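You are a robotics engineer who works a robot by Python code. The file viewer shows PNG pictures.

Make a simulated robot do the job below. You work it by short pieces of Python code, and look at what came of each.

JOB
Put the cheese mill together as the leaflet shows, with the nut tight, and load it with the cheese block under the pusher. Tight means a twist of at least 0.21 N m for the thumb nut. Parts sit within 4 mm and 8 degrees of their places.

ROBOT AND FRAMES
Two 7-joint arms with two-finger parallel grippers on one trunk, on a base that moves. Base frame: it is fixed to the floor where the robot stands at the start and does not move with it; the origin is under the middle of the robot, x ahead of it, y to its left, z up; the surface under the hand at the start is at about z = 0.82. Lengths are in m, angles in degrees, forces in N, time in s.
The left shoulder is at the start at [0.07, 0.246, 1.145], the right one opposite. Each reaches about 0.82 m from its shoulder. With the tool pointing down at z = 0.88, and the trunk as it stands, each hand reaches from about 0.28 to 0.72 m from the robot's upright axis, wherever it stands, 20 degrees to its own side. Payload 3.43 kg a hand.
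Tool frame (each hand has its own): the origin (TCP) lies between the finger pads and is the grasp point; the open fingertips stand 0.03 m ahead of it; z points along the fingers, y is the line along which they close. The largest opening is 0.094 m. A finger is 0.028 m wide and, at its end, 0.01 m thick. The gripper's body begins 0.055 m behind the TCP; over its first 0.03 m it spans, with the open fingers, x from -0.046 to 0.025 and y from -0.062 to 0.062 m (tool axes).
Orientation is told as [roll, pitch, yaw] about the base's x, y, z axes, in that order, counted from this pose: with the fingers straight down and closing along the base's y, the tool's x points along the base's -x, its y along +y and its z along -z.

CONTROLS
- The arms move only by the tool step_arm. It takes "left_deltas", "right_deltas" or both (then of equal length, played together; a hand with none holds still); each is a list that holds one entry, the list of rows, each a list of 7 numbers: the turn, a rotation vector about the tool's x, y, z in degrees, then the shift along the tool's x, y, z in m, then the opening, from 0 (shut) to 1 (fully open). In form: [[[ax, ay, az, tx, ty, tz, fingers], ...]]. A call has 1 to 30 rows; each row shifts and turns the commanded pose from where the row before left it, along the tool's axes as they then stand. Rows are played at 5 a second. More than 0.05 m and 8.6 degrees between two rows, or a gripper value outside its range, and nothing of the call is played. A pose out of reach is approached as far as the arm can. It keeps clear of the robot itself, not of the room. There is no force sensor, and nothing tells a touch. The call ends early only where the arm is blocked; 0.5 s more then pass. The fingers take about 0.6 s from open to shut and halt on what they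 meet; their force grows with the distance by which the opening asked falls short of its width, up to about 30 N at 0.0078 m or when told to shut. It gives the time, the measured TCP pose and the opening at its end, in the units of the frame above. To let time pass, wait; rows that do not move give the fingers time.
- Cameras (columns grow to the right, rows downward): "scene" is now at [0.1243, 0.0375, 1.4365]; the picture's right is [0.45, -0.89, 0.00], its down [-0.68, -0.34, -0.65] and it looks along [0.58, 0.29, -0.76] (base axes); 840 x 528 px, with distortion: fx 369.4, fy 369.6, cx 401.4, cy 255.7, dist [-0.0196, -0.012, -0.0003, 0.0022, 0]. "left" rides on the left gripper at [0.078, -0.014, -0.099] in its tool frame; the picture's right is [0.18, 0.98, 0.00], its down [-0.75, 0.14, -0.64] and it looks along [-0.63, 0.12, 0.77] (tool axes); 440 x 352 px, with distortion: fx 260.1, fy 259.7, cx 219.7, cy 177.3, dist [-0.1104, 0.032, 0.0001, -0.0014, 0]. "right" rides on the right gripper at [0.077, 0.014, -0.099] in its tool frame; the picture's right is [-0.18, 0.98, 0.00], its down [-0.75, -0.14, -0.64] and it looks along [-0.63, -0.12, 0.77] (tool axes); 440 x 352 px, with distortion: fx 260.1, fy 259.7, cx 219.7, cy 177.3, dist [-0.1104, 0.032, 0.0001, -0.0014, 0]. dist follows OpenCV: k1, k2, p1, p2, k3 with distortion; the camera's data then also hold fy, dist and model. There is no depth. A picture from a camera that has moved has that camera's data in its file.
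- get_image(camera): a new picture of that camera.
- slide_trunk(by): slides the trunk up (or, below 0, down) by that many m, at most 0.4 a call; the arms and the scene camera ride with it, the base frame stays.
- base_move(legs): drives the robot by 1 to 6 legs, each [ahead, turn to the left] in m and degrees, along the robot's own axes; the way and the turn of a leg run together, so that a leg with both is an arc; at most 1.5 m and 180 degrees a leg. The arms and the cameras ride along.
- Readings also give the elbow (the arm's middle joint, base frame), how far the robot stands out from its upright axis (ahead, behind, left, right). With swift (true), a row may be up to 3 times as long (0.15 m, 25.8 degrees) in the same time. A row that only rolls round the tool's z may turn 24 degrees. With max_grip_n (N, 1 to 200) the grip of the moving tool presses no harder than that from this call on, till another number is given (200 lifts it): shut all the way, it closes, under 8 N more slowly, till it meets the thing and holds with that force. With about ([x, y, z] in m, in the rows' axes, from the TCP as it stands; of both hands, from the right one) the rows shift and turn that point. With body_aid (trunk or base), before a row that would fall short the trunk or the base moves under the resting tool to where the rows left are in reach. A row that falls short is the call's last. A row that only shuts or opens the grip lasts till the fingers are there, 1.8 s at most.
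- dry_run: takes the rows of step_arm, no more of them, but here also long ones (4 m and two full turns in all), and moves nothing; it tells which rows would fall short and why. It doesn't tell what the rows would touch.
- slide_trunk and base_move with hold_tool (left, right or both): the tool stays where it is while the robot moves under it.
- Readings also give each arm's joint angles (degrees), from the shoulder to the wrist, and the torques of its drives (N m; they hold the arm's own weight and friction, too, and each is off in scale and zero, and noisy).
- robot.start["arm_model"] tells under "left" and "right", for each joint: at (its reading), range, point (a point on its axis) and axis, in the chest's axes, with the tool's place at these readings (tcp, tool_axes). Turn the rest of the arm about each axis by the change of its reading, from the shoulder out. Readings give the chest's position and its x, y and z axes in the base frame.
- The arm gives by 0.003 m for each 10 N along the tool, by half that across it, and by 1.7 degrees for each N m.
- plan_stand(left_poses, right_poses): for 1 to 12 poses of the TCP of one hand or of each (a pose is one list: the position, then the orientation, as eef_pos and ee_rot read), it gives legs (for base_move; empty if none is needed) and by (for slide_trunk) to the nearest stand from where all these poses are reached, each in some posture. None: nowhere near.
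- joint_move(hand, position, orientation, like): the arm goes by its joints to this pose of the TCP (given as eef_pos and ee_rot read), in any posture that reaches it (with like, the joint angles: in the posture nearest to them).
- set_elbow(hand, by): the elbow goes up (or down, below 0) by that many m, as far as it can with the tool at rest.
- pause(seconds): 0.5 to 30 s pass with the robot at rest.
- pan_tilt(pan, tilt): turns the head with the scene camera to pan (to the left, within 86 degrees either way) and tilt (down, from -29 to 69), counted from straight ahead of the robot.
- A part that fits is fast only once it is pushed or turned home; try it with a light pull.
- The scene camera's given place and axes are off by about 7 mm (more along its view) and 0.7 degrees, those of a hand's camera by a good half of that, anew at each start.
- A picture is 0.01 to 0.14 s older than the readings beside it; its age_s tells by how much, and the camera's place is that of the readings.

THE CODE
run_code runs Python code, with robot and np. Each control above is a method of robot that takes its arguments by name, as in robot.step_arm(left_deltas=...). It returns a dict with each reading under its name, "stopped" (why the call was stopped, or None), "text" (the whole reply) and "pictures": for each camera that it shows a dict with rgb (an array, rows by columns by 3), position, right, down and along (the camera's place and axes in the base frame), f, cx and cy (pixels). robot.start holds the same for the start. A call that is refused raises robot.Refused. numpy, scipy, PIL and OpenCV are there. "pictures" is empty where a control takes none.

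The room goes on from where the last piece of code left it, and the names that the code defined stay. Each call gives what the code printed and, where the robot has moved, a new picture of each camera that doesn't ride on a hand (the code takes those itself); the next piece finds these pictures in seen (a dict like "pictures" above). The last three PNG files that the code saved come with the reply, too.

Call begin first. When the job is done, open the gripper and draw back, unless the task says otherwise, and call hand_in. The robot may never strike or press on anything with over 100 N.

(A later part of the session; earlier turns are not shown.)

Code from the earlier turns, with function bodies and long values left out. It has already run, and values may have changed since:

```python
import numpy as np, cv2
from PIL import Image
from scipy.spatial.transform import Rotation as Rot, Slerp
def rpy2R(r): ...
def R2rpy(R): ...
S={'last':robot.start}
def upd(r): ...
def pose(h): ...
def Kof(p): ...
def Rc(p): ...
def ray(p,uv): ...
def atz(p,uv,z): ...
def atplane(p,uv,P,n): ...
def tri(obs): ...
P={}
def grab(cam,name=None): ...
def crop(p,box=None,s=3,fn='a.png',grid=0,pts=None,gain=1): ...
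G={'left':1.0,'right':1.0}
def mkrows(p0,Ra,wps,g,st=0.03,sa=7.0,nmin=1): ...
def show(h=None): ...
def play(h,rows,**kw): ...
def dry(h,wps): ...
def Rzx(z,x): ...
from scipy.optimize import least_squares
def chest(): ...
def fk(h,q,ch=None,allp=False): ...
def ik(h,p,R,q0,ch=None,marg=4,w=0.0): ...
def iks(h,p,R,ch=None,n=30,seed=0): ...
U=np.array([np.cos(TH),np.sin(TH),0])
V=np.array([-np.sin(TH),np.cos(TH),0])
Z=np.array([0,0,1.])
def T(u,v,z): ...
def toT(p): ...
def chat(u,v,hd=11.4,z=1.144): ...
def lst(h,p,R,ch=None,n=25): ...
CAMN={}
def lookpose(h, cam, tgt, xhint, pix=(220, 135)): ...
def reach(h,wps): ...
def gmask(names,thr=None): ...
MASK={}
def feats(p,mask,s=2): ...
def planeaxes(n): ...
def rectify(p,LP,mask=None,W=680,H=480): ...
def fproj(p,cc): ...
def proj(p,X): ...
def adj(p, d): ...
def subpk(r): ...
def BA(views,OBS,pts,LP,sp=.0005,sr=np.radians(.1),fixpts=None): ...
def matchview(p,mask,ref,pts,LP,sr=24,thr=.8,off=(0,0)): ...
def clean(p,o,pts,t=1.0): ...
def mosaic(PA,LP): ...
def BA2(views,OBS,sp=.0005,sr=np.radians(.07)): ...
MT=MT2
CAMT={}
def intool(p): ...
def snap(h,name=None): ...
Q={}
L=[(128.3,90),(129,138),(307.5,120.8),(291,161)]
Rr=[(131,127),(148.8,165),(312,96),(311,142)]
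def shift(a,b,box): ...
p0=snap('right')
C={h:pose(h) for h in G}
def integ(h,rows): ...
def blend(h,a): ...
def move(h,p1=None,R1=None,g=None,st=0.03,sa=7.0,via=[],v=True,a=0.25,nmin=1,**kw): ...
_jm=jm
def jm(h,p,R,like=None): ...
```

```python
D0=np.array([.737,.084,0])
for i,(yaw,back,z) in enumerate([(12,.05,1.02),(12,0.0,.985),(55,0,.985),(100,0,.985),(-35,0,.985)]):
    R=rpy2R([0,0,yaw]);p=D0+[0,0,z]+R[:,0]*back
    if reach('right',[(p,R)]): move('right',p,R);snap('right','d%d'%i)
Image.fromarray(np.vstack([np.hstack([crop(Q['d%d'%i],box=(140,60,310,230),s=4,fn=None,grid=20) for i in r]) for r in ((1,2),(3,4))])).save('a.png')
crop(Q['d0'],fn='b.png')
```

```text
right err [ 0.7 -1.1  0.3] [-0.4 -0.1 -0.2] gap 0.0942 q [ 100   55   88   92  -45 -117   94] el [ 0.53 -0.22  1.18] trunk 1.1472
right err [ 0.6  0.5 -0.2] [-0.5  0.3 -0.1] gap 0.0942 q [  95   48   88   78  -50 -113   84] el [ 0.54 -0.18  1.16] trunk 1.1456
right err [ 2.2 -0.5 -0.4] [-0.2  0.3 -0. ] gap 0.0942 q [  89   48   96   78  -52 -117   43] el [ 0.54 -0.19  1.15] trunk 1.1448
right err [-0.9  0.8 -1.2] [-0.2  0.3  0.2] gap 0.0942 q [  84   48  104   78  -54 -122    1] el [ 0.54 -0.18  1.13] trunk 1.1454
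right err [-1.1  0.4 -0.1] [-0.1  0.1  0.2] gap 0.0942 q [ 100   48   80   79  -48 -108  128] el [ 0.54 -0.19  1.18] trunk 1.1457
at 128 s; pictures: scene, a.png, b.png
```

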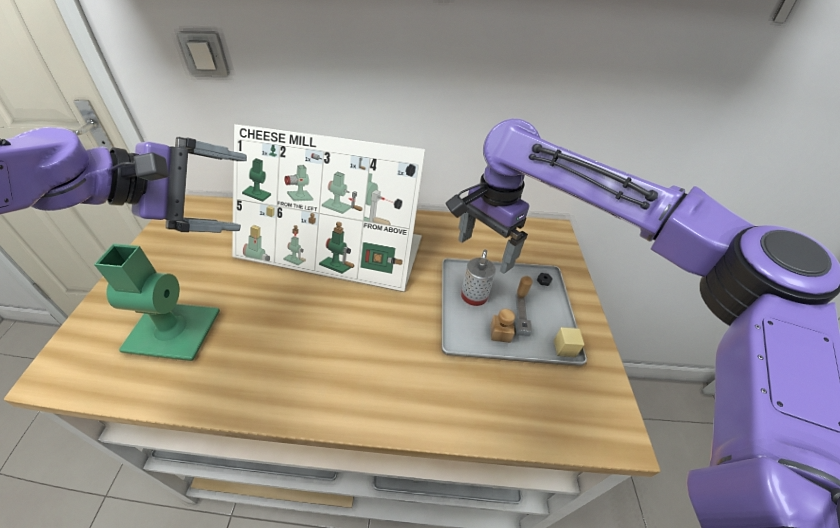

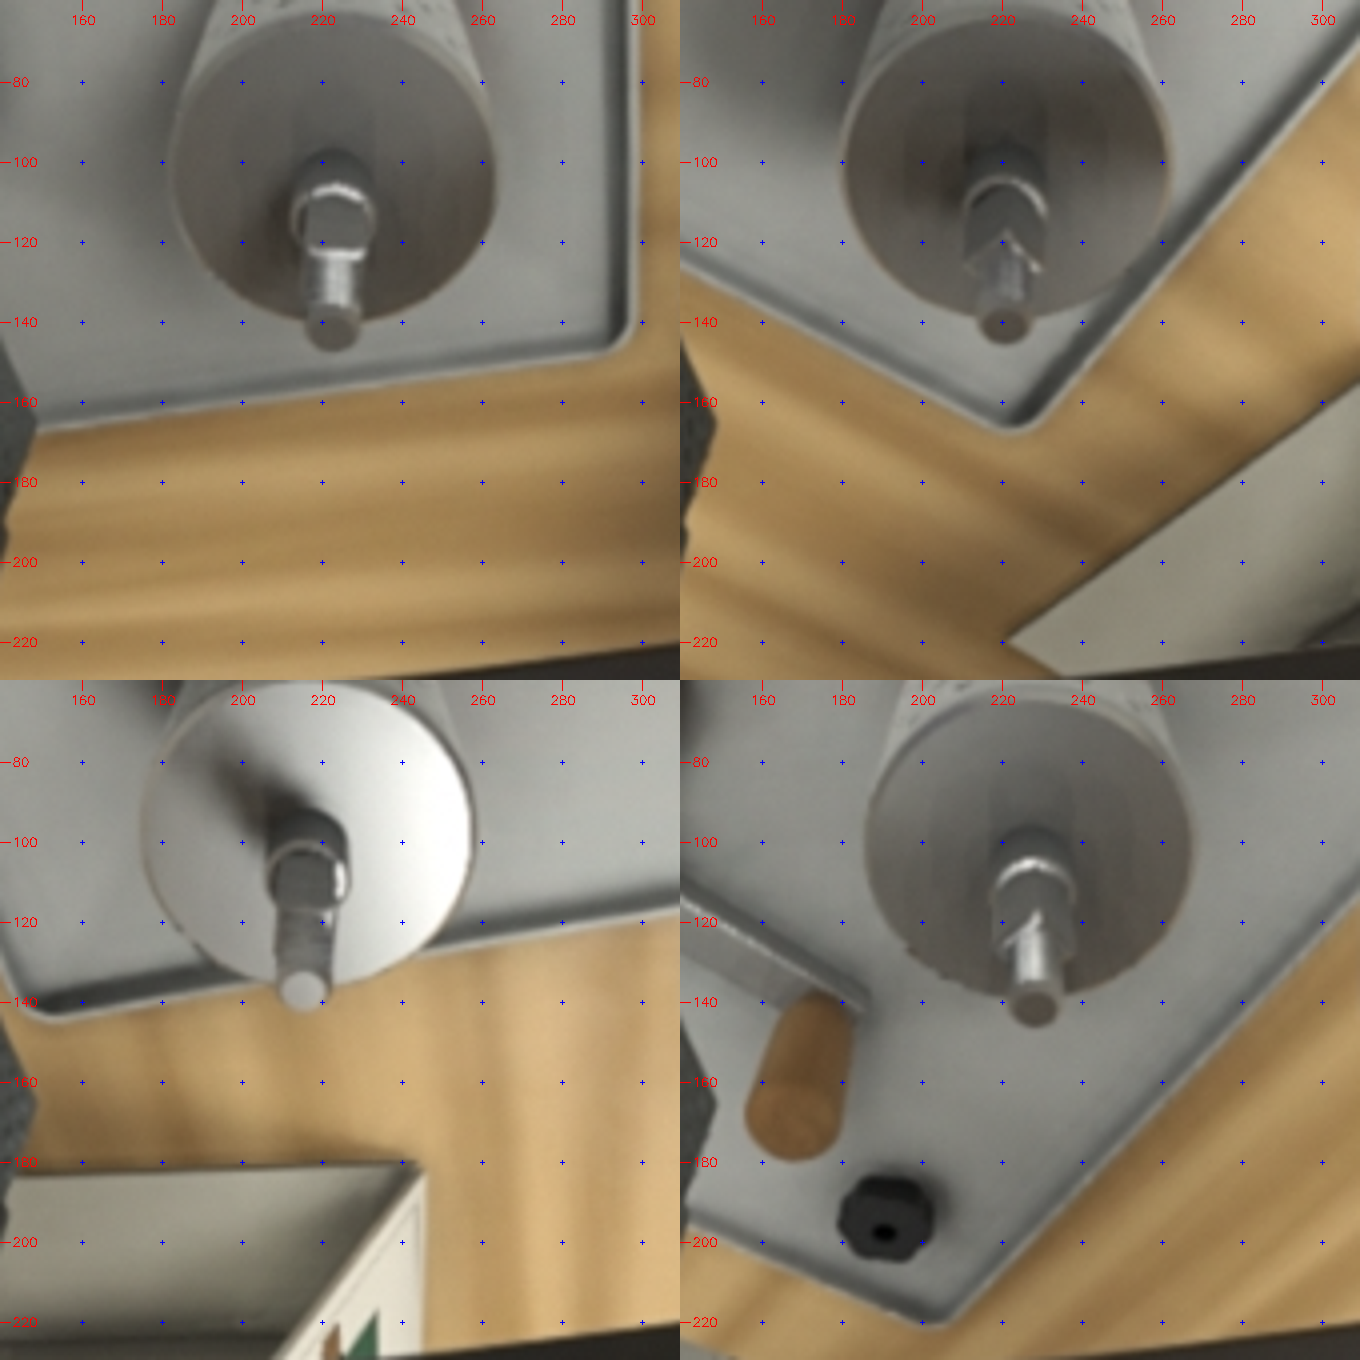

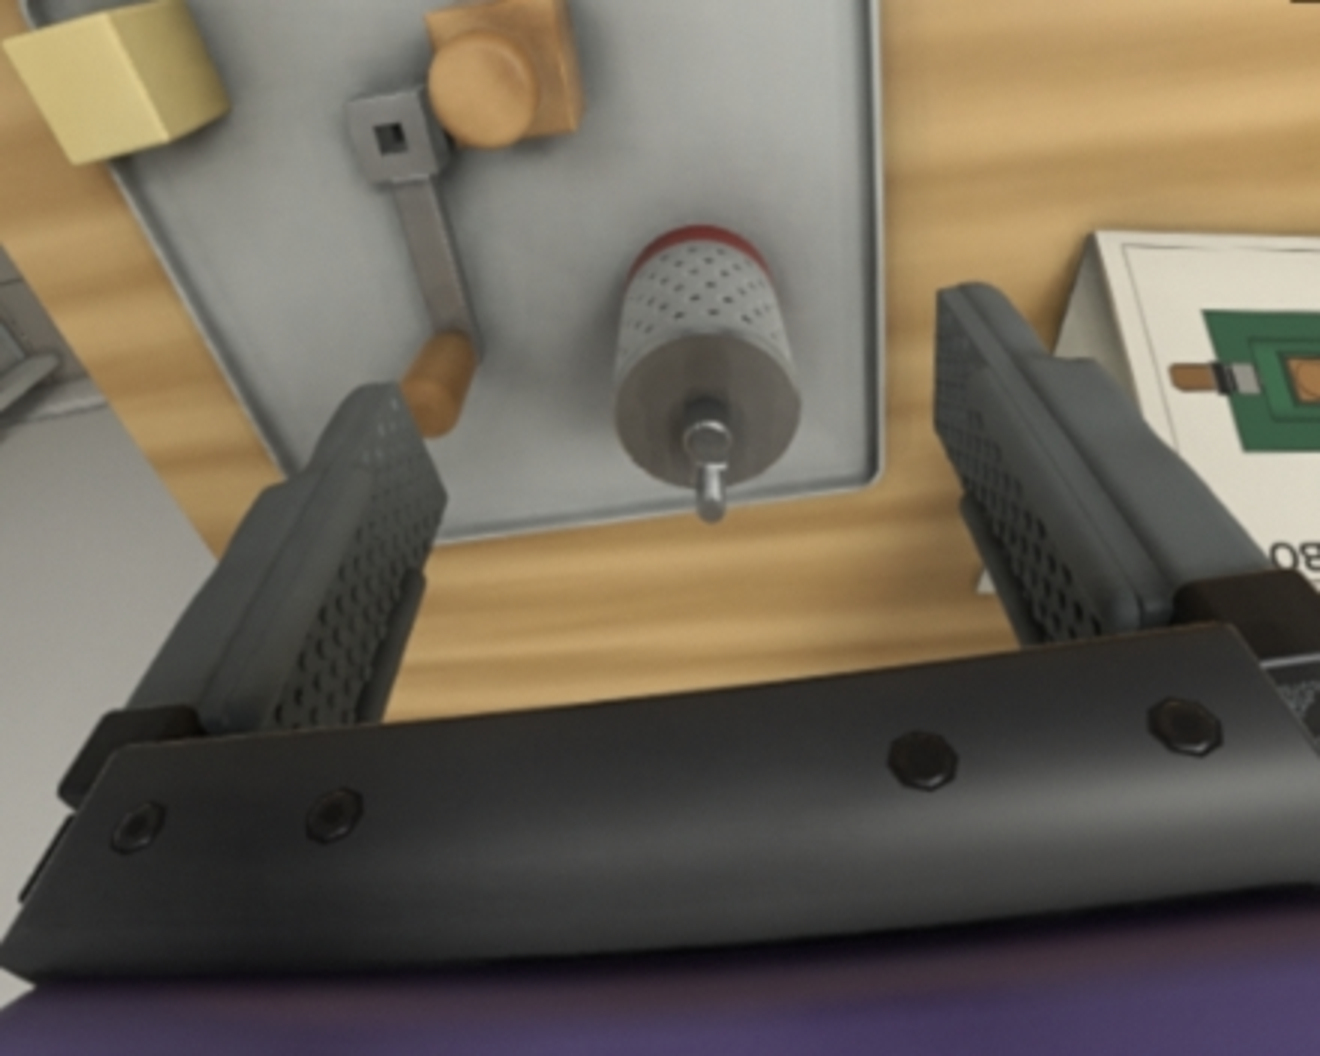

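```python
from scipy.ndimage import map_coordinates, gaussian_filter
tipx,e=tri([(Q['d1'],(222.8,141.8)),(Q['d2'],(220.5,140.8)),(Q['d3'],(215.3,137.3)),(Q['d4'],(228,141.7)),(Q['d0'],(236.7,169.5))]);print(tipx,e)
def circ(c,ax,r,n=60,a0=0,a1=360,ref=None):
    ax=np.array(ax,float);ax=ax/np.linalg.norm(ax)
    e1=np.array(ref,float) if ref is not None else (np.array([1.,0,0]) if abs(ax[2])>.7 else Z.copy())
    e1=e1-ax*(e1@ax);e1/=np.linalg.norm(e1);e2=np.cross(ax,e1);t=np.radians(np.linspace(a0,a1,n))
    return np.array(c)+r*(np.cos(t)[:,None]*e1+np.sin(t)[:,None]*e2)
def seg(a,b,n=12,m=.1): 
    t=np.linspace(m,1-m,n)[:,None];return np.array(a)*(1-t)+np.array(b)*t
def edges(p,curve,rng,mask=None,thr=3):
    uv=proj(p,curve);t=np.gradient(uv,axis=0);t/=np.linalg.norm(t,axis=1)[:,None]+1e-9;n=np.c_[-t[:,1],t[:,0]]
    if '_g' not in p: p['_g']=gaussian_filter(p['rgb'].astype(np.float32),(.6,.6,0))
    s=np.arange(-rng-.5,rng+.51,.25);xy=uv[:,None]+s[None,:,None]*n[:,None]
    prof=np.stack([map_coordinates(p['_g'][...,c],[xy[...,1],xy[...,0]],order=3,mode='nearest',prefilter=False) for c in range(3)],-1)
    d=np.linalg.norm(prof[:,4:]-prof[:,:-4],axis=-1);s2=s[2:-2];k=d.argmax(1);i=np.arange(len(k))
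    ok=(k>0)&(k<len(s2)-1)&(d[i,k]>thr);k=np.clip(k,1,len(s2)-2)
    off=s2[k]+.25*(d[i,k-1]-d[i,k+1])/(2*(d[i,k-1]-2*d[i,k]+d[i,k+1])-1e-9)
    H,W=p['rgb'].shape[:2];ok&=(uv[:,0]>2)&(uv[:,0]<W-3)&(uv[:,1]>2)&(uv[:,1]<H-3)
    if mask is not None: ok&=mask[np.clip(uv[:,1].astype(int),0,H-1),np.clip(uv[:,0].astype(int),0,W-1)]>0
    return uv+off[:,None]*n,n,ok
def fit(model,x0,views,rngs=(4,2.5,1.5),prior=None,masks=True,jit=0,v=True):
    # model(x,p)-> list of 3D curves ; jit: allow per-view camera shift with this sd
    nx=len(x0);x=np.r_[x0,np.zeros(3*len(views) if jit else 0)].astype(float);x0=np.array(x0,float)
    def cam(x,i):
        if not jit: return views[i]
        views[i].setdefault('_g',gaussian_filter(views[i]['rgb'].astype(np.float32),(.6,.6,0)))
        q=dict(views[i]);q['position']=q['position']+x[nx+3*i:nx+3*i+3];return q
    for rng in rngs:
        E=[[edges(cam(x,i),c,rng,(p.get('mask',MASK.get(p.get('hand'))) if masks else None)) for c in model(x[:nx],p)] for i,p in enumerate(views)]
        def res(x,raw=False):
            r=[]
            for i,p in enumerate(views):
                q=cam(x,i)
                for c,(e,n,ok) in zip(model(x[:nx],p),E[i]): r.append((((proj(q,c)-e)*n).sum(1))[ok])
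            r=np.concatenate(r)
            if raw: return r
            r=r/.4;r=np.sign(r)*np.sqrt(2*np.log1p(r*r/2))
            return np.r_[r,(x[:nx]-x0)/prior if prior is not None else [],x[nx:]/jit if jit else []]
        s=least_squares(res,x,x_scale=1e-3,max_nfev=15);x=s.x
    r=res(x,True)
    if v: print('n',len(r),'med',np.median(abs(r)).round(2),'x',x[:nx].round(4))
    return x[:nx]
def over(p,curves,box=None,s=4,pad=12,grid=0,gain=1,size=None):
    uv=np.vstack([proj(p,c) for c in curves])
    if box is None:
        c=(uv.min(0)+uv.max(0))/2;hw=size/2 if size else (uv.max(0)-uv.min(0)).max()/2+pad;c=np.round(c);hw=int(hw);box=(c[0]-hw,c[1]-hw,c[0]+hw,c[1]+hw)
    return crop(p,box,s,None,grid,uv,gain)
def sheet(ims,fn='a.png',cols=2):
    H=max(i.shape[0] for i in ims);W=max(i.shape[1] for i in ims);rows=(len(ims)+cols-1)//cols
    o=np.zeros((rows*H,cols*W,3),np.uint8)
    for k,i in enumerate(ims): o[k//cols*H:k//cols*H+i.shape[0],k%cols*W:k%cols*W+i.shape[1]]=i
    Image.fromarray(o).save(fn)
def mdrum(x,p):
    d=p['position']-np.r_[x[:2],0];d[2]=0
    return [circ([x[0],x[1],x[2]],Z,x[3],60,ref=d)]
vs=[Q['d%d'%i] for i in range(5)]
x=fit(mdrum,[tipx[0],tipx[1],.911,.028],vs,rngs=(6,3,2,1.5))
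sheet([over(p,mdrum(x,p),size=110) for p in vs],cols=3)
```

```text
[0.74149642 0.0846458  0.95808214] [[1.5, -1.5], [-1.4, 0.1], [1.5, -0.6], [0.5, -0.2], [-0.4, 1.3]]
n 209 med 0.31 x [0.7406 0.0848 0.9127 0.0277]
at 128 s; pictures: a.png
```

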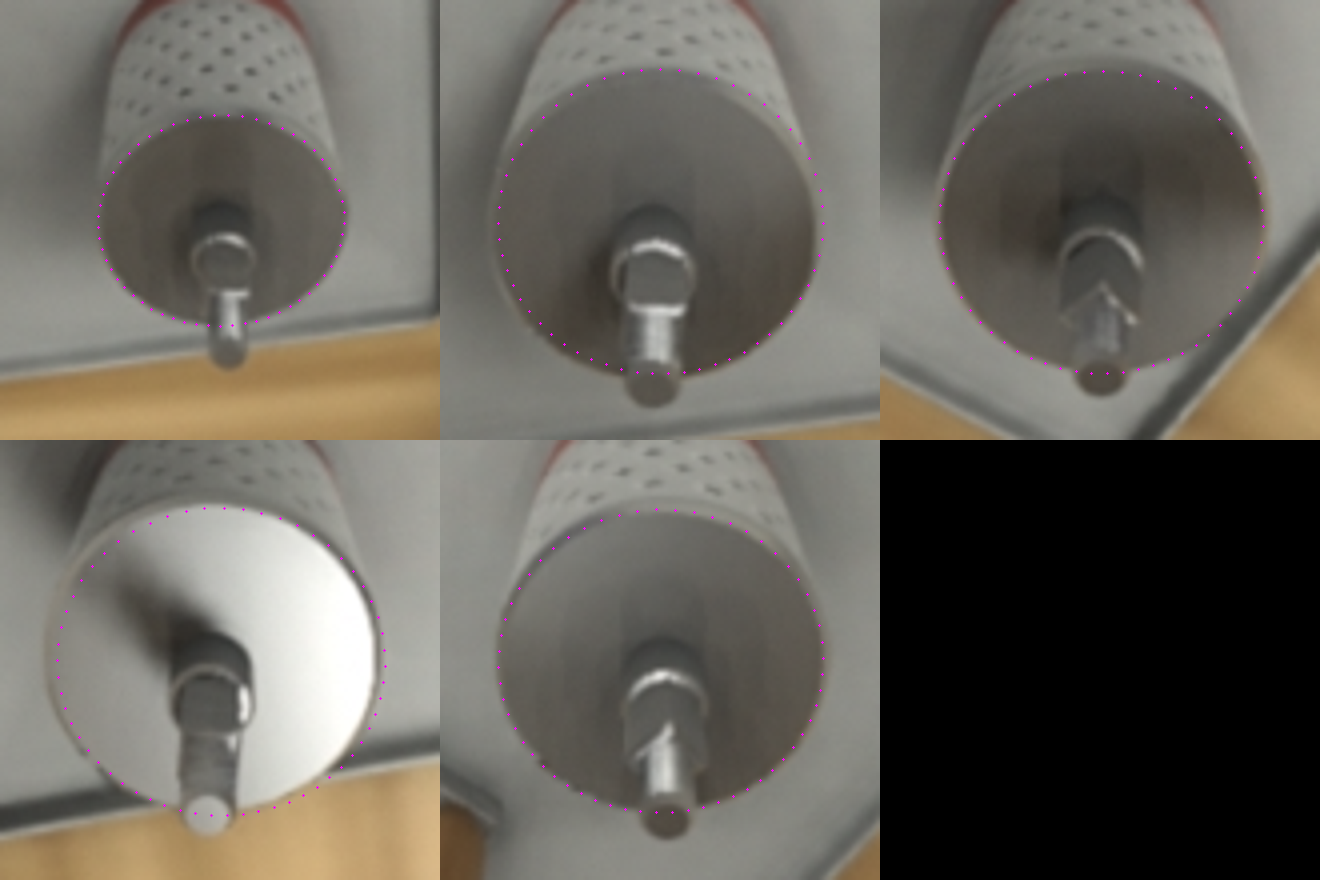

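```python
DR=x.copy()
move('right',[.70,.0,1.02],rpy2R([0,0,12]))
L=[('k0',(.675,-.022),12,.945),('k1',(.675,-.022),70,.945),('k2',(.675,-.022),-40,.945),('n0',(.80,-.064),12,.94),('n1',(.81,-.08),60,.94),('n2',(.81,-.055),-35,.95),('c0',(.64,-.105),12,.94),('c1',(.65,-.12),70,.94)]
for n,xy,yaw,z in L:
    R=rpy2R([0,0,yaw]);p=np.r_[xy,z];c=C['right'][0]
    via=[(np.r_[c[:2],.99],C['right'][1]),(np.r_[xy,.99],R)] if n in('n0','c0') else []
    if reach('right',via+[(p,R)]): move('right',p,R,via=via);snap('right',n)
sheet([crop(Q[n],box=(110,0,330,220),s=3,fn=None,grid=20) for n in ('k0','k1','k2','c0')])
sheet([crop(Q[n],box=(150,30,300,180),s=4,fn=None,grid=20,gain=1.5) for n in ('n0','n1','n2','c1')],'b.png')
```

```text
right err [ 0.  -0.6 -2.6] [ 0.1 -0.3 -0. ] gap 0.0942 q [ 101   66   87   96  -45 -118   87] el [ 0.5  -0.27  1.17] trunk 1.144
right err [ 2.7  2.7 -0.1] [-0.1 -0.2 -0. ] gap 0.0942 q [  95   73   83  105  -56 -106   82] el [ 0.49 -0.3   1.15] trunk 1.1441
right err [-1.1  1.  -0.8] [ 0.2 -0.1  0.2] gap 0.0942 q [  91   74   88  105  -56 -108   25] el [ 0.48 -0.3   1.14] trunk 1.1399
right err [ 0.9 -0.2 -2.4] [-0.1 -0.1 -0.2] gap 0.0942 q [ 101   73   77  105  -55 -104  134] el [ 0.48 -0.3   1.15] trunk 1.1379
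right err [1.7 0.5 1. ] [ 0.4  0.2 -0.1] gap 0.0942 q [  92   61   85   70  -54 -106   59] el [ 0.52 -0.25  1.15] trunk 1.1444
right err [-1.4  0.1 -1.4] [0.1 0.  0.3] gap 0.0942 q [  90   61   88   67  -55 -107    9] el [ 0.52 -0.25  1.14] trunk 1.139
right err [ 0.8 -0.3 -1.3] [-0.2  0.1  0.1] gap 0.0942 q [  99   57   75   66  -50 -103  104] el [ 0.53 -0.23  1.16] trunk 1.141
right err [ 0.4 -1.7  1.9] [0.  0.  0.1] gap 0.0942 q [ 107   91   72  116  -56 -108   76] el [ 0.42 -0.36  1.14] trunk 1.1414
right err [ 0.  -0.7 -0.8] [0.3 0.1 0.1] gap 0.0942 q [ 109   92   70  114  -57 -107   15] el [ 0.41 -0.36  1.14] trunk 1.1414
at 151 s; pictures: scene, a.png, b.png
```

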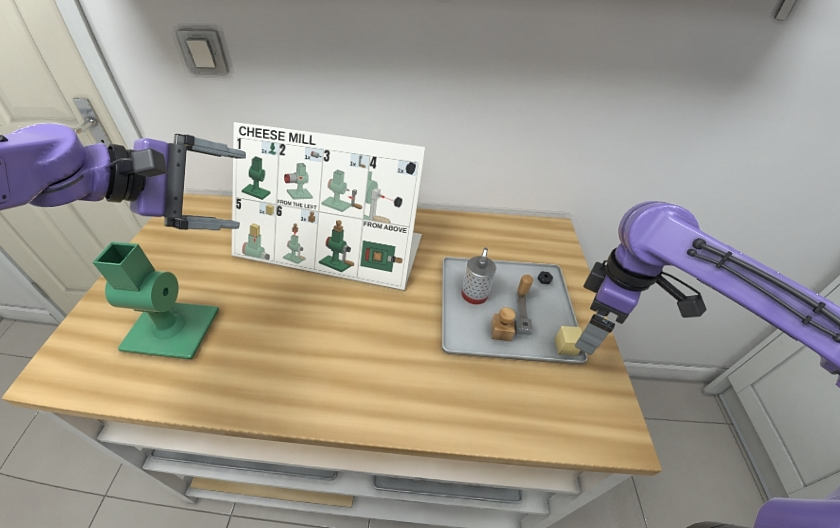

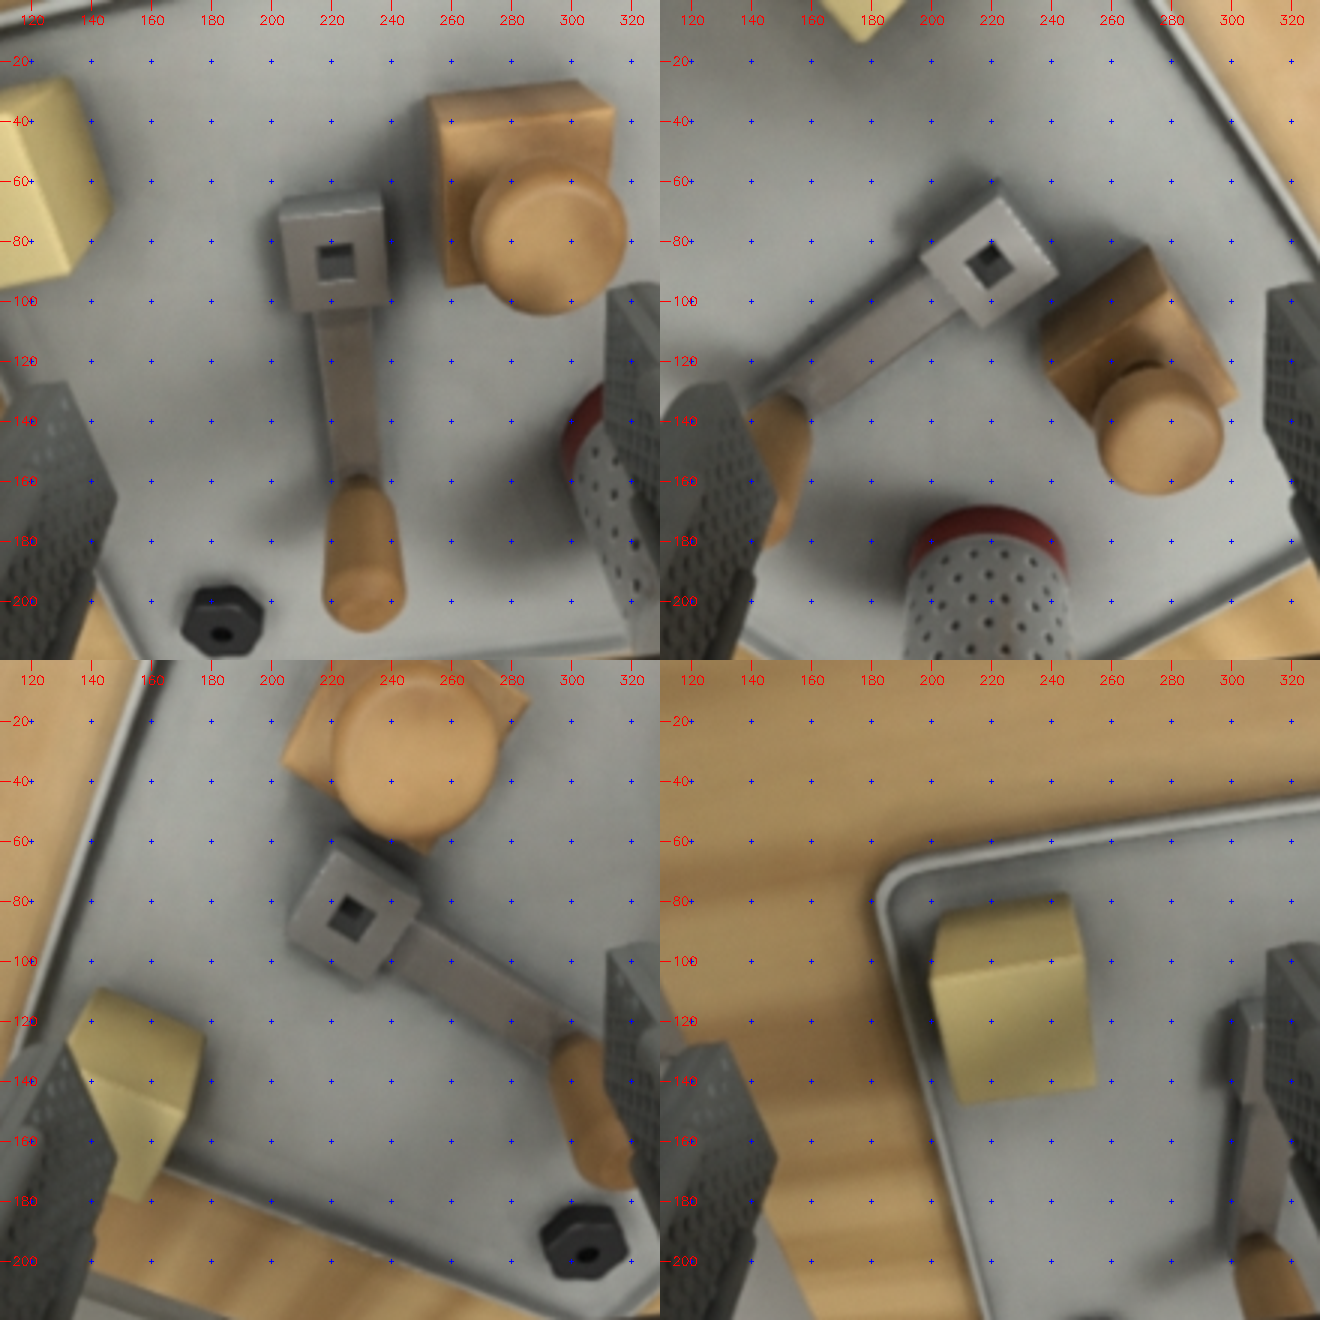

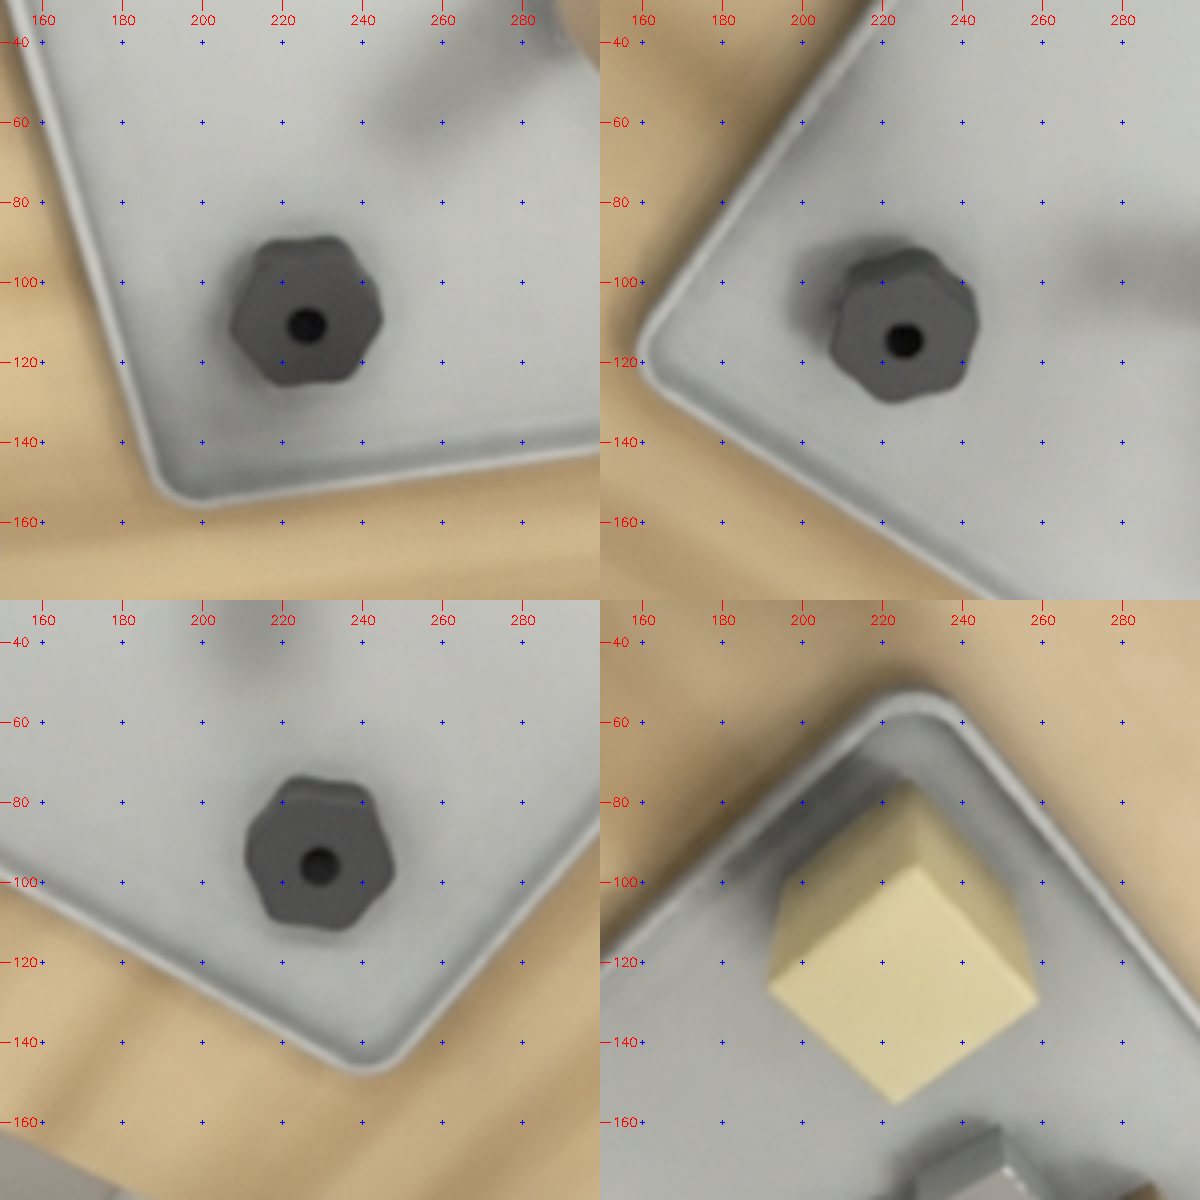

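```python
def tr(name,**k):
    X,e=tri([(Q[a],b) for a,b in k.items()]);print(name,X.round(4),'T',toT(X).round(4),e);return X
h1=tr('hub a',k0=(203,70.5),k1=(223,65.5),k2=(206,87.5));h2=tr('hub b',k0=(236.5,68),k1=(242,90.5),k2=(222,63))
h3=tr('hub c',k0=(239,101),k1=(217.5,108),k2=(249.5,81));h4=tr('hub d',k0=(207.5,103.5),k1=(197,85),k2=(232.5,106.5))
hh=tr('hole',k0=(221.7,87),k1=(219.7,88),k2=(226.5,85.5))
tr('handle top',k0=(230.5,199),k2=(313,166),d4=(168,170))
tr('handle base',k0=(229,164),k1=(151,137),k2=(301,130))
nut=tr('nut',n0=(226,111),n1=(225.5,114.5),n2=(229.3,96),k0=(183.5,211),k2=(305,197.5))
tr('knob',k0=(293,82),k1=(276.5,146),k2=(248,32))
tr('push c1',k0=(258.5,95),k1=(238,124),k2=(251.5,64));tr('push c2',k0=(256,41),k1=(281,98),k2=(203.5,33));tr('push c3',k0=(314,35.5),k1=(302,131))
tr('ch1',c0=(200,106.5),c1=(228.5,96),t0=(91.5,60.5));tr('ch2',c0=(250,97.5),c1=(259,129.5),t0=(118,53));tr('ch3',c0=(255,141),c1=(223,155.5),t0=(130.5,80.5));tr('ch4',c0=(210,147),c1=(191.5,126.5),t0=(104.5,87)) if False else None
```

```text
hub a [ 0.6679 -0.0336  0.8366] T [ 0.6481 -0.1649  0.8366] [[2.4, 1.3], [0.4, -2.1], [-0.5, 0.9]]
hub b [ 0.6645 -0.0095  0.8399] T [ 0.6495 -0.1406  0.8399] [[1.0, 1.5], [0.4, -1.2], [-0.5, -0.1]]
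hub c [ 0.6892 -0.0063  0.8412] T [ 0.6744 -0.1424  0.8412] [[0.6, 0.3], [-0.0, -0.4], [-0.2, 0.2]]
hub d [ 0.6932 -0.031   0.8398] T [ 0.6734 -0.1674  0.8398] [[1.2, 0.8], [-0.1, -0.9], [-0.6, 0.1]]
hole [ 0.6785 -0.0202  0.841 ] T [ 0.6611 -0.1539  0.841 ] [[0.8, 0.6], [0.5, -1.1], [0.1, 0.5]]
handle top [ 0.7578 -0.0121  0.8828] T [ 0.7405 -0.1617  0.8828] [[-1.3, 0.2], [1.6, -1.3], [-0.6, 0.2]]
handle base [ 0.7576 -0.0104  0.8348] T [ 0.7406 -0.16    0.8348] [[1.1, 0.1], [0.2, -1.1], [0.1, 1.0]]
nut [ 0.8234 -0.0597  0.839 ] T [ 0.7953 -0.2213  0.839 ] [[1.0, -0.8], [-0.1, -1.9], [0.7, 0.5], [0.3, 0.4], [0.3, 0.5]]
knob [0.6566 0.0217 0.8853] T [ 0.648  -0.1085  0.8853] [[1.0, 0.7], [-0.1, -0.7], [-0.5, 0.2]]
push c1 [0.6774 0.0065 0.8576] T [ 0.6653 -0.1276  0.8576] [[1.0, 1.0], [0.5, -1.2], [-0.0, 0.4]]
push c2 [0.6402 0.0014 0.8604] T [ 0.6278 -0.1252  0.8604] [[2.4, 1.2], [-0.2, -1.4], [-1.1, 0.7]]
push c3 [0.6356 0.037  0.8586] T [ 0.6303 -0.0893  0.8586] [[0.5, 1.4], [0.6, -1.0]]
Traceback (most recent call last):
  File "code31", line 12, in <module>
    tr('ch1',c0=(200,106.5),c1=(228.5,96),t0=(91.5,60.5));tr('ch2',c0=(250,97.5),c1=(259,129.5),t0=(118,53));tr('ch3',c0=(255,141),c1=(223,155.5),t0=(130.5,80.5));tr('ch4',c0=(210,147),c1=(191.5,126.5),t0=(104.5,87)) if False else None
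    ~~^^^^^^^^^^^^^^^^^^^^^^^^^^^^^^^^^^^^^^^^^^^^^^^^^^^
  File "code31", line 3, in tr
    X,e=tri([(Q[a],b) for a,b in k.items()]);print(name,X.round(4),'T',toT(X).round(4),e);return X
              ~^^^
KeyError: 't0'
at 151 s; pictures: none, as the robot has not moved
```

```python
Q['t0']=adj(P['t0'],MT['right']);Q['h7']=adj(P['h7'],MT['scene'])
tr('ch1',c0=(200,106.5),c1=(228.5,96),t0=(91.5,60.5));tr('ch2',c0=(250,97.5),c1=(259,129.5),t0=(118,53));tr('ch3',c0=(255,141),c1=(223,155.5),t0=(130.5,80.5));tr('ch4',c0=(210,147),c1=(191.5,126.5),t0=(104.5,87))
def sq(c,e1,e2,a,b=None,n=8,m=.15):
    b=a if b is None else b
    k=[np.array(c)+s*a/2*e1+t*b/2*e2 for s,t in((1,1),(-1,1),(-1,-1),(1,-1))]
    return [seg(k[i],k[(i+1)%4],n,m) for i in range(4)]
def yv(a): return np.array([np.cos(a),np.sin(a),0]),np.array([-np.sin(a),np.cos(a),0])
def mhub(x,p):
    e1,e2=yv(x[3]);return sq(x[:3],e1,e2,x[4])+sq(x[:3],e1,e2,x[5],n=5,m=.25)
vs=[Q[k] for k in('k0','k1','k2')]
HUB=fit(mhub,[.6785,-.0202,.841,np.radians(7),.025,.009],vs,rngs=(2.5,2,1.5),jit=.0006);print(np.degrees(HUB[3]))
def hexa(c,e1,e2,af,n=5,m=.25):
    k=[np.array(c)+af/np.sqrt(3)*(np.cos(a)*e1+np.sin(a)*e2) for a in np.radians(np.arange(6)*60+30)]
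    return [seg(k[i],k[(i+1)%6],n,m) for i in range(6)]
def mnut(x,p):
    e1,e2=yv(x[3]);d=np.r_[x[:3]]-p['position']
    return [c for c in hexa(x[:3],e1,e2,x[4]) if ((c.mean(0)-x[:3])@d)>-0.0003]+[circ(x[:3],Z,x[5],16)]
vn=[Q[k] for k in('n0','n1','n2')]
NUT=np.array([.8234,-.0597,.839,np.radians(20),.026,.004])
cs=[hexa(NUT[:3],*yv(NUT[3]),NUT[4]) for p in vn]
sheet([over(p,mhub(HUB,p),size=56,s=8) for p in vs]+[over(p,c,size=56,s=8,gain=1.5) for p,c in zip(vn,cs)],cols=3)
def wdrum(p):
    c=DR[:2];e1,e2=yv(np.radians(12))
    return [circ([*c,.958],Z,.004,16),circ([*c,.925],Z,.0065,20)]+sq([*c,.942],e1,e2,.0085,n=4,m=0)+[circ([*c,.823],Z,.029,40),circ([*c,.838],Z,.029,40)]
sheet([over(Q[k],wdrum(0)[:6],size=56,s=8) for k in('d1','d2','d3')]+[over(Q[k],wdrum(0)[6:],size=75,s=6) for k in('k1','t0','d0')],'b.png',cols=3)
```

```text
ch1 [ 0.6441 -0.1208  0.8698] T [ 0.6075 -0.2457  0.8698] [[0.3, -2.1], [-0.6, 0.5], [-0.1, 0.9]]
ch2 [ 0.637  -0.0875  0.8691] T [ 0.6071 -0.2117  0.8691] [[-0.1, -1.9], [0.2, -0.1], [0.3, 1.3]]
ch3 [ 0.6709 -0.0807  0.8698] T [ 0.6417 -0.2117  0.8698] [[-0.3, -1.5], [0.1, 0.4], [0.1, 0.8]]
ch4 [ 0.6772 -0.1144  0.8712] T [ 0.6413 -0.246   0.8712] [[-0.6, -0.7], [-0.1, 0.6], [0.2, 0.2]]
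n 155 med 0.16 x [ 0.6785 -0.0203  0.841   0.1299  0.0261  0.0094]
7.445448849197179
at 151 s; pictures: a.png, b.png
```

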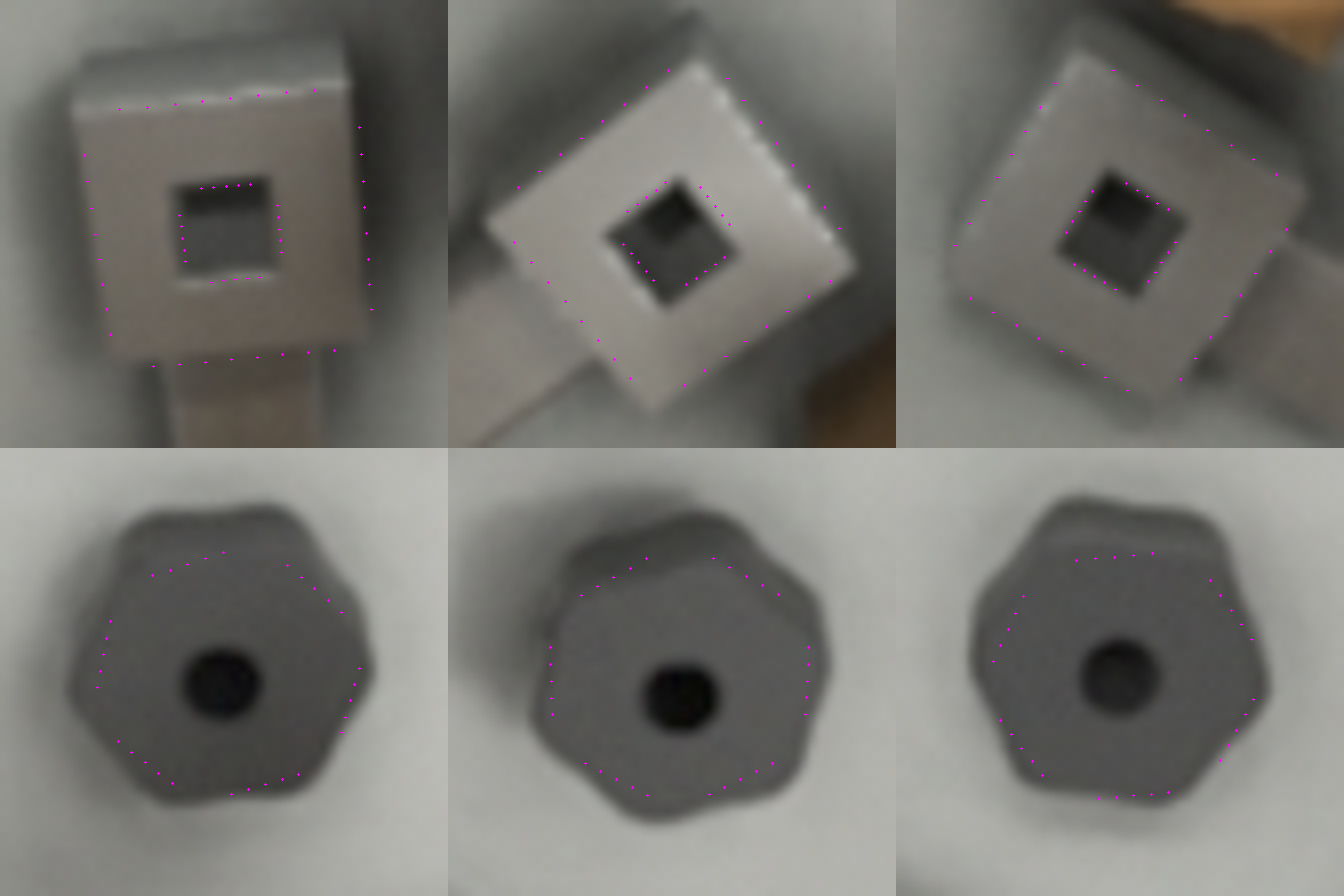

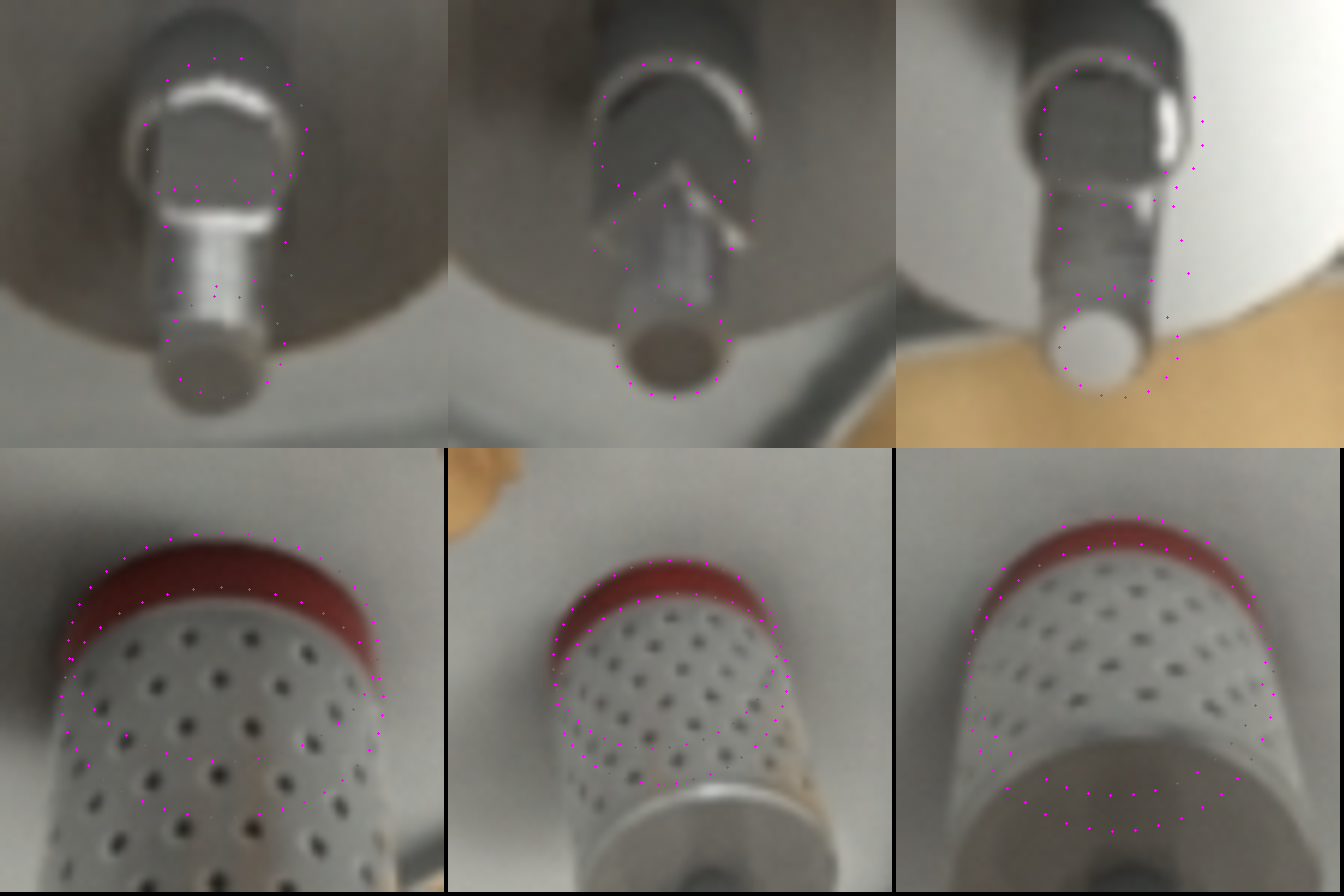

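```python
def grip(h,g,n=0,**kw):
    G[h]=g;r=upd(robot.step_arm(**{h+'_deltas':[[[0,0,0,0,0,0,g]]*(1+n)]},**kw));print(h,'gap',r[h+'_finger_gap'],r['stopped'] or '');return r
def best(h,p=None):
    p=p or snap(h);a,Ra=pose(h);b,Rb=p['tool']
    return (a+b)/2,Rot.from_matrix([Ra,Rb]).mean().as_matrix()
def settle(h,p1,R1,tol=.0008,n=3):
    for i in range(n):
        p,R=best(h);e=np.array(p1)-p;w=Rot.from_matrix(R1@R.T).as_rotvec()
        if np.linalg.norm(e)<tol and np.degrees(np.linalg.norm(w))<.4: break
        cp,cR=C[h];move(h,cp+.7*e,Rot.from_rotvec(.7*w).as_matrix()@cR,v=False,a=0)
    p,R=best(h);print(h,'settled',((p-p1)*1e3).round(1),np.degrees(Rot.from_matrix(R@R1.T).as_rotvec()).round(1))
PU=np.array([.6566,.0215]);R=rpy2R([0,0,7.5])
move('right',np.r_[PU,.95],R,g=.6,via=[([.65,-.1,.97],rpy2R([0,0,30]))])
move('right',np.r_[PU,.898],R,st=.015);settle('right',np.r_[PU,.898],R)
crop(snap('right'),fn='a.png')
```

```text
right err [-1.6 -0.2 -0.1] [ 0.  -0.3 -0.2] gap 0.056 q [ 107   67   71  107  -53 -102   92] el [ 0.5  -0.27  1.17] trunk 1.1353
right err [-0.2  0.  -0.5] [ 0.  -0.2  0. ] gap 0.056 q [101  66  68 106 -62 -92  88] el [ 0.51 -0.27  1.16] trunk 1.1453
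right settled [0.3 0.5 0.1] [ 0.1 -0.2 -0. ]
at 155 s; pictures: scene, a.png
```

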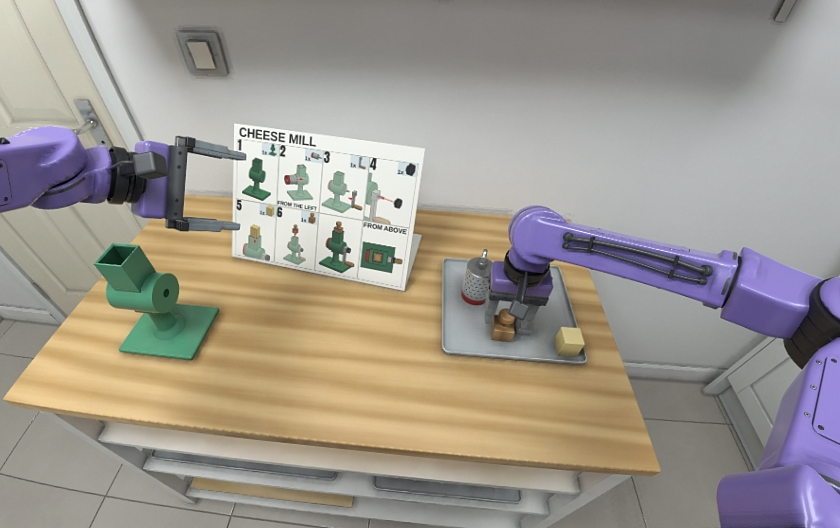

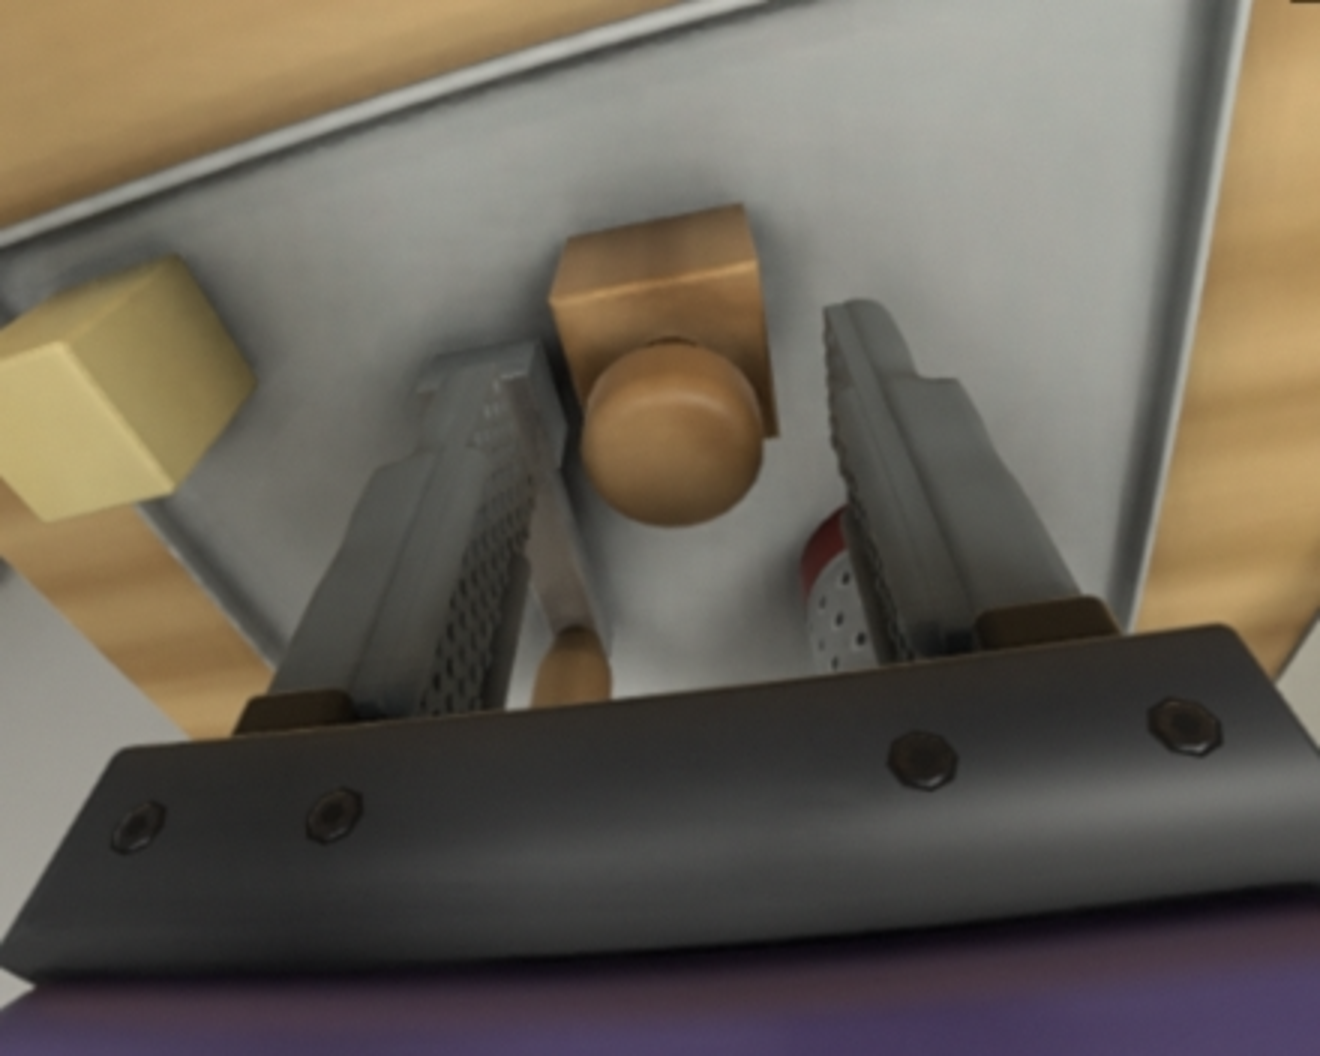

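```python
move('right',np.r_[PU,.896],R,v=False)
grip('right',0,max_grip_n=15)
p=C['right'][0].copy()
move('right',p+[0,0,.012],st=.006)
a=snap('right')
d=.045*V-.012*U
move('right',p+d+[0,0,.012],st=.015);move('right',p+d+[0,0,0.0],st=.004)
b=snap('right')
grip('right',.6)
move('right',p+d+[0,0,.06],st=.02);snap('right','p1')
sheet([crop(x,box=(110,0,330,220),s=3,fn=None) for x in (a,b,Q['p1'])])
```

```text
right gap 0.0285 
right err [ 1.9  0.7 -0.6] [-0.1  0.2  0. ] gap 0.0285 q [102  65  68 105 -60 -94  88] el [ 0.51 -0.27  1.17] trunk 1.1453
right err [-0.7  0.5  0.4] [-0.2  0.1 -0.1] gap 0.0285 q [100  60  71 106 -60 -94  95] el [ 0.52 -0.24  1.17] trunk 1.1488
right err [-0.8  0.  -0.1] [-0.   0.1 -0.1] gap 0.0285 q [ 98  59  70 106 -62 -92  94] el [ 0.52 -0.24  1.17] trunk 1.1488
right gap 0.0565 
right err [ 0.3 -1.4  0.2] [ 0.1 -0.  -0. ] gap 0.0565 q [ 106   61   71  107  -53 -100   97] el [ 0.52 -0.25  1.18] trunk 1.145
at 162 s; pictures: scene, a.png
```

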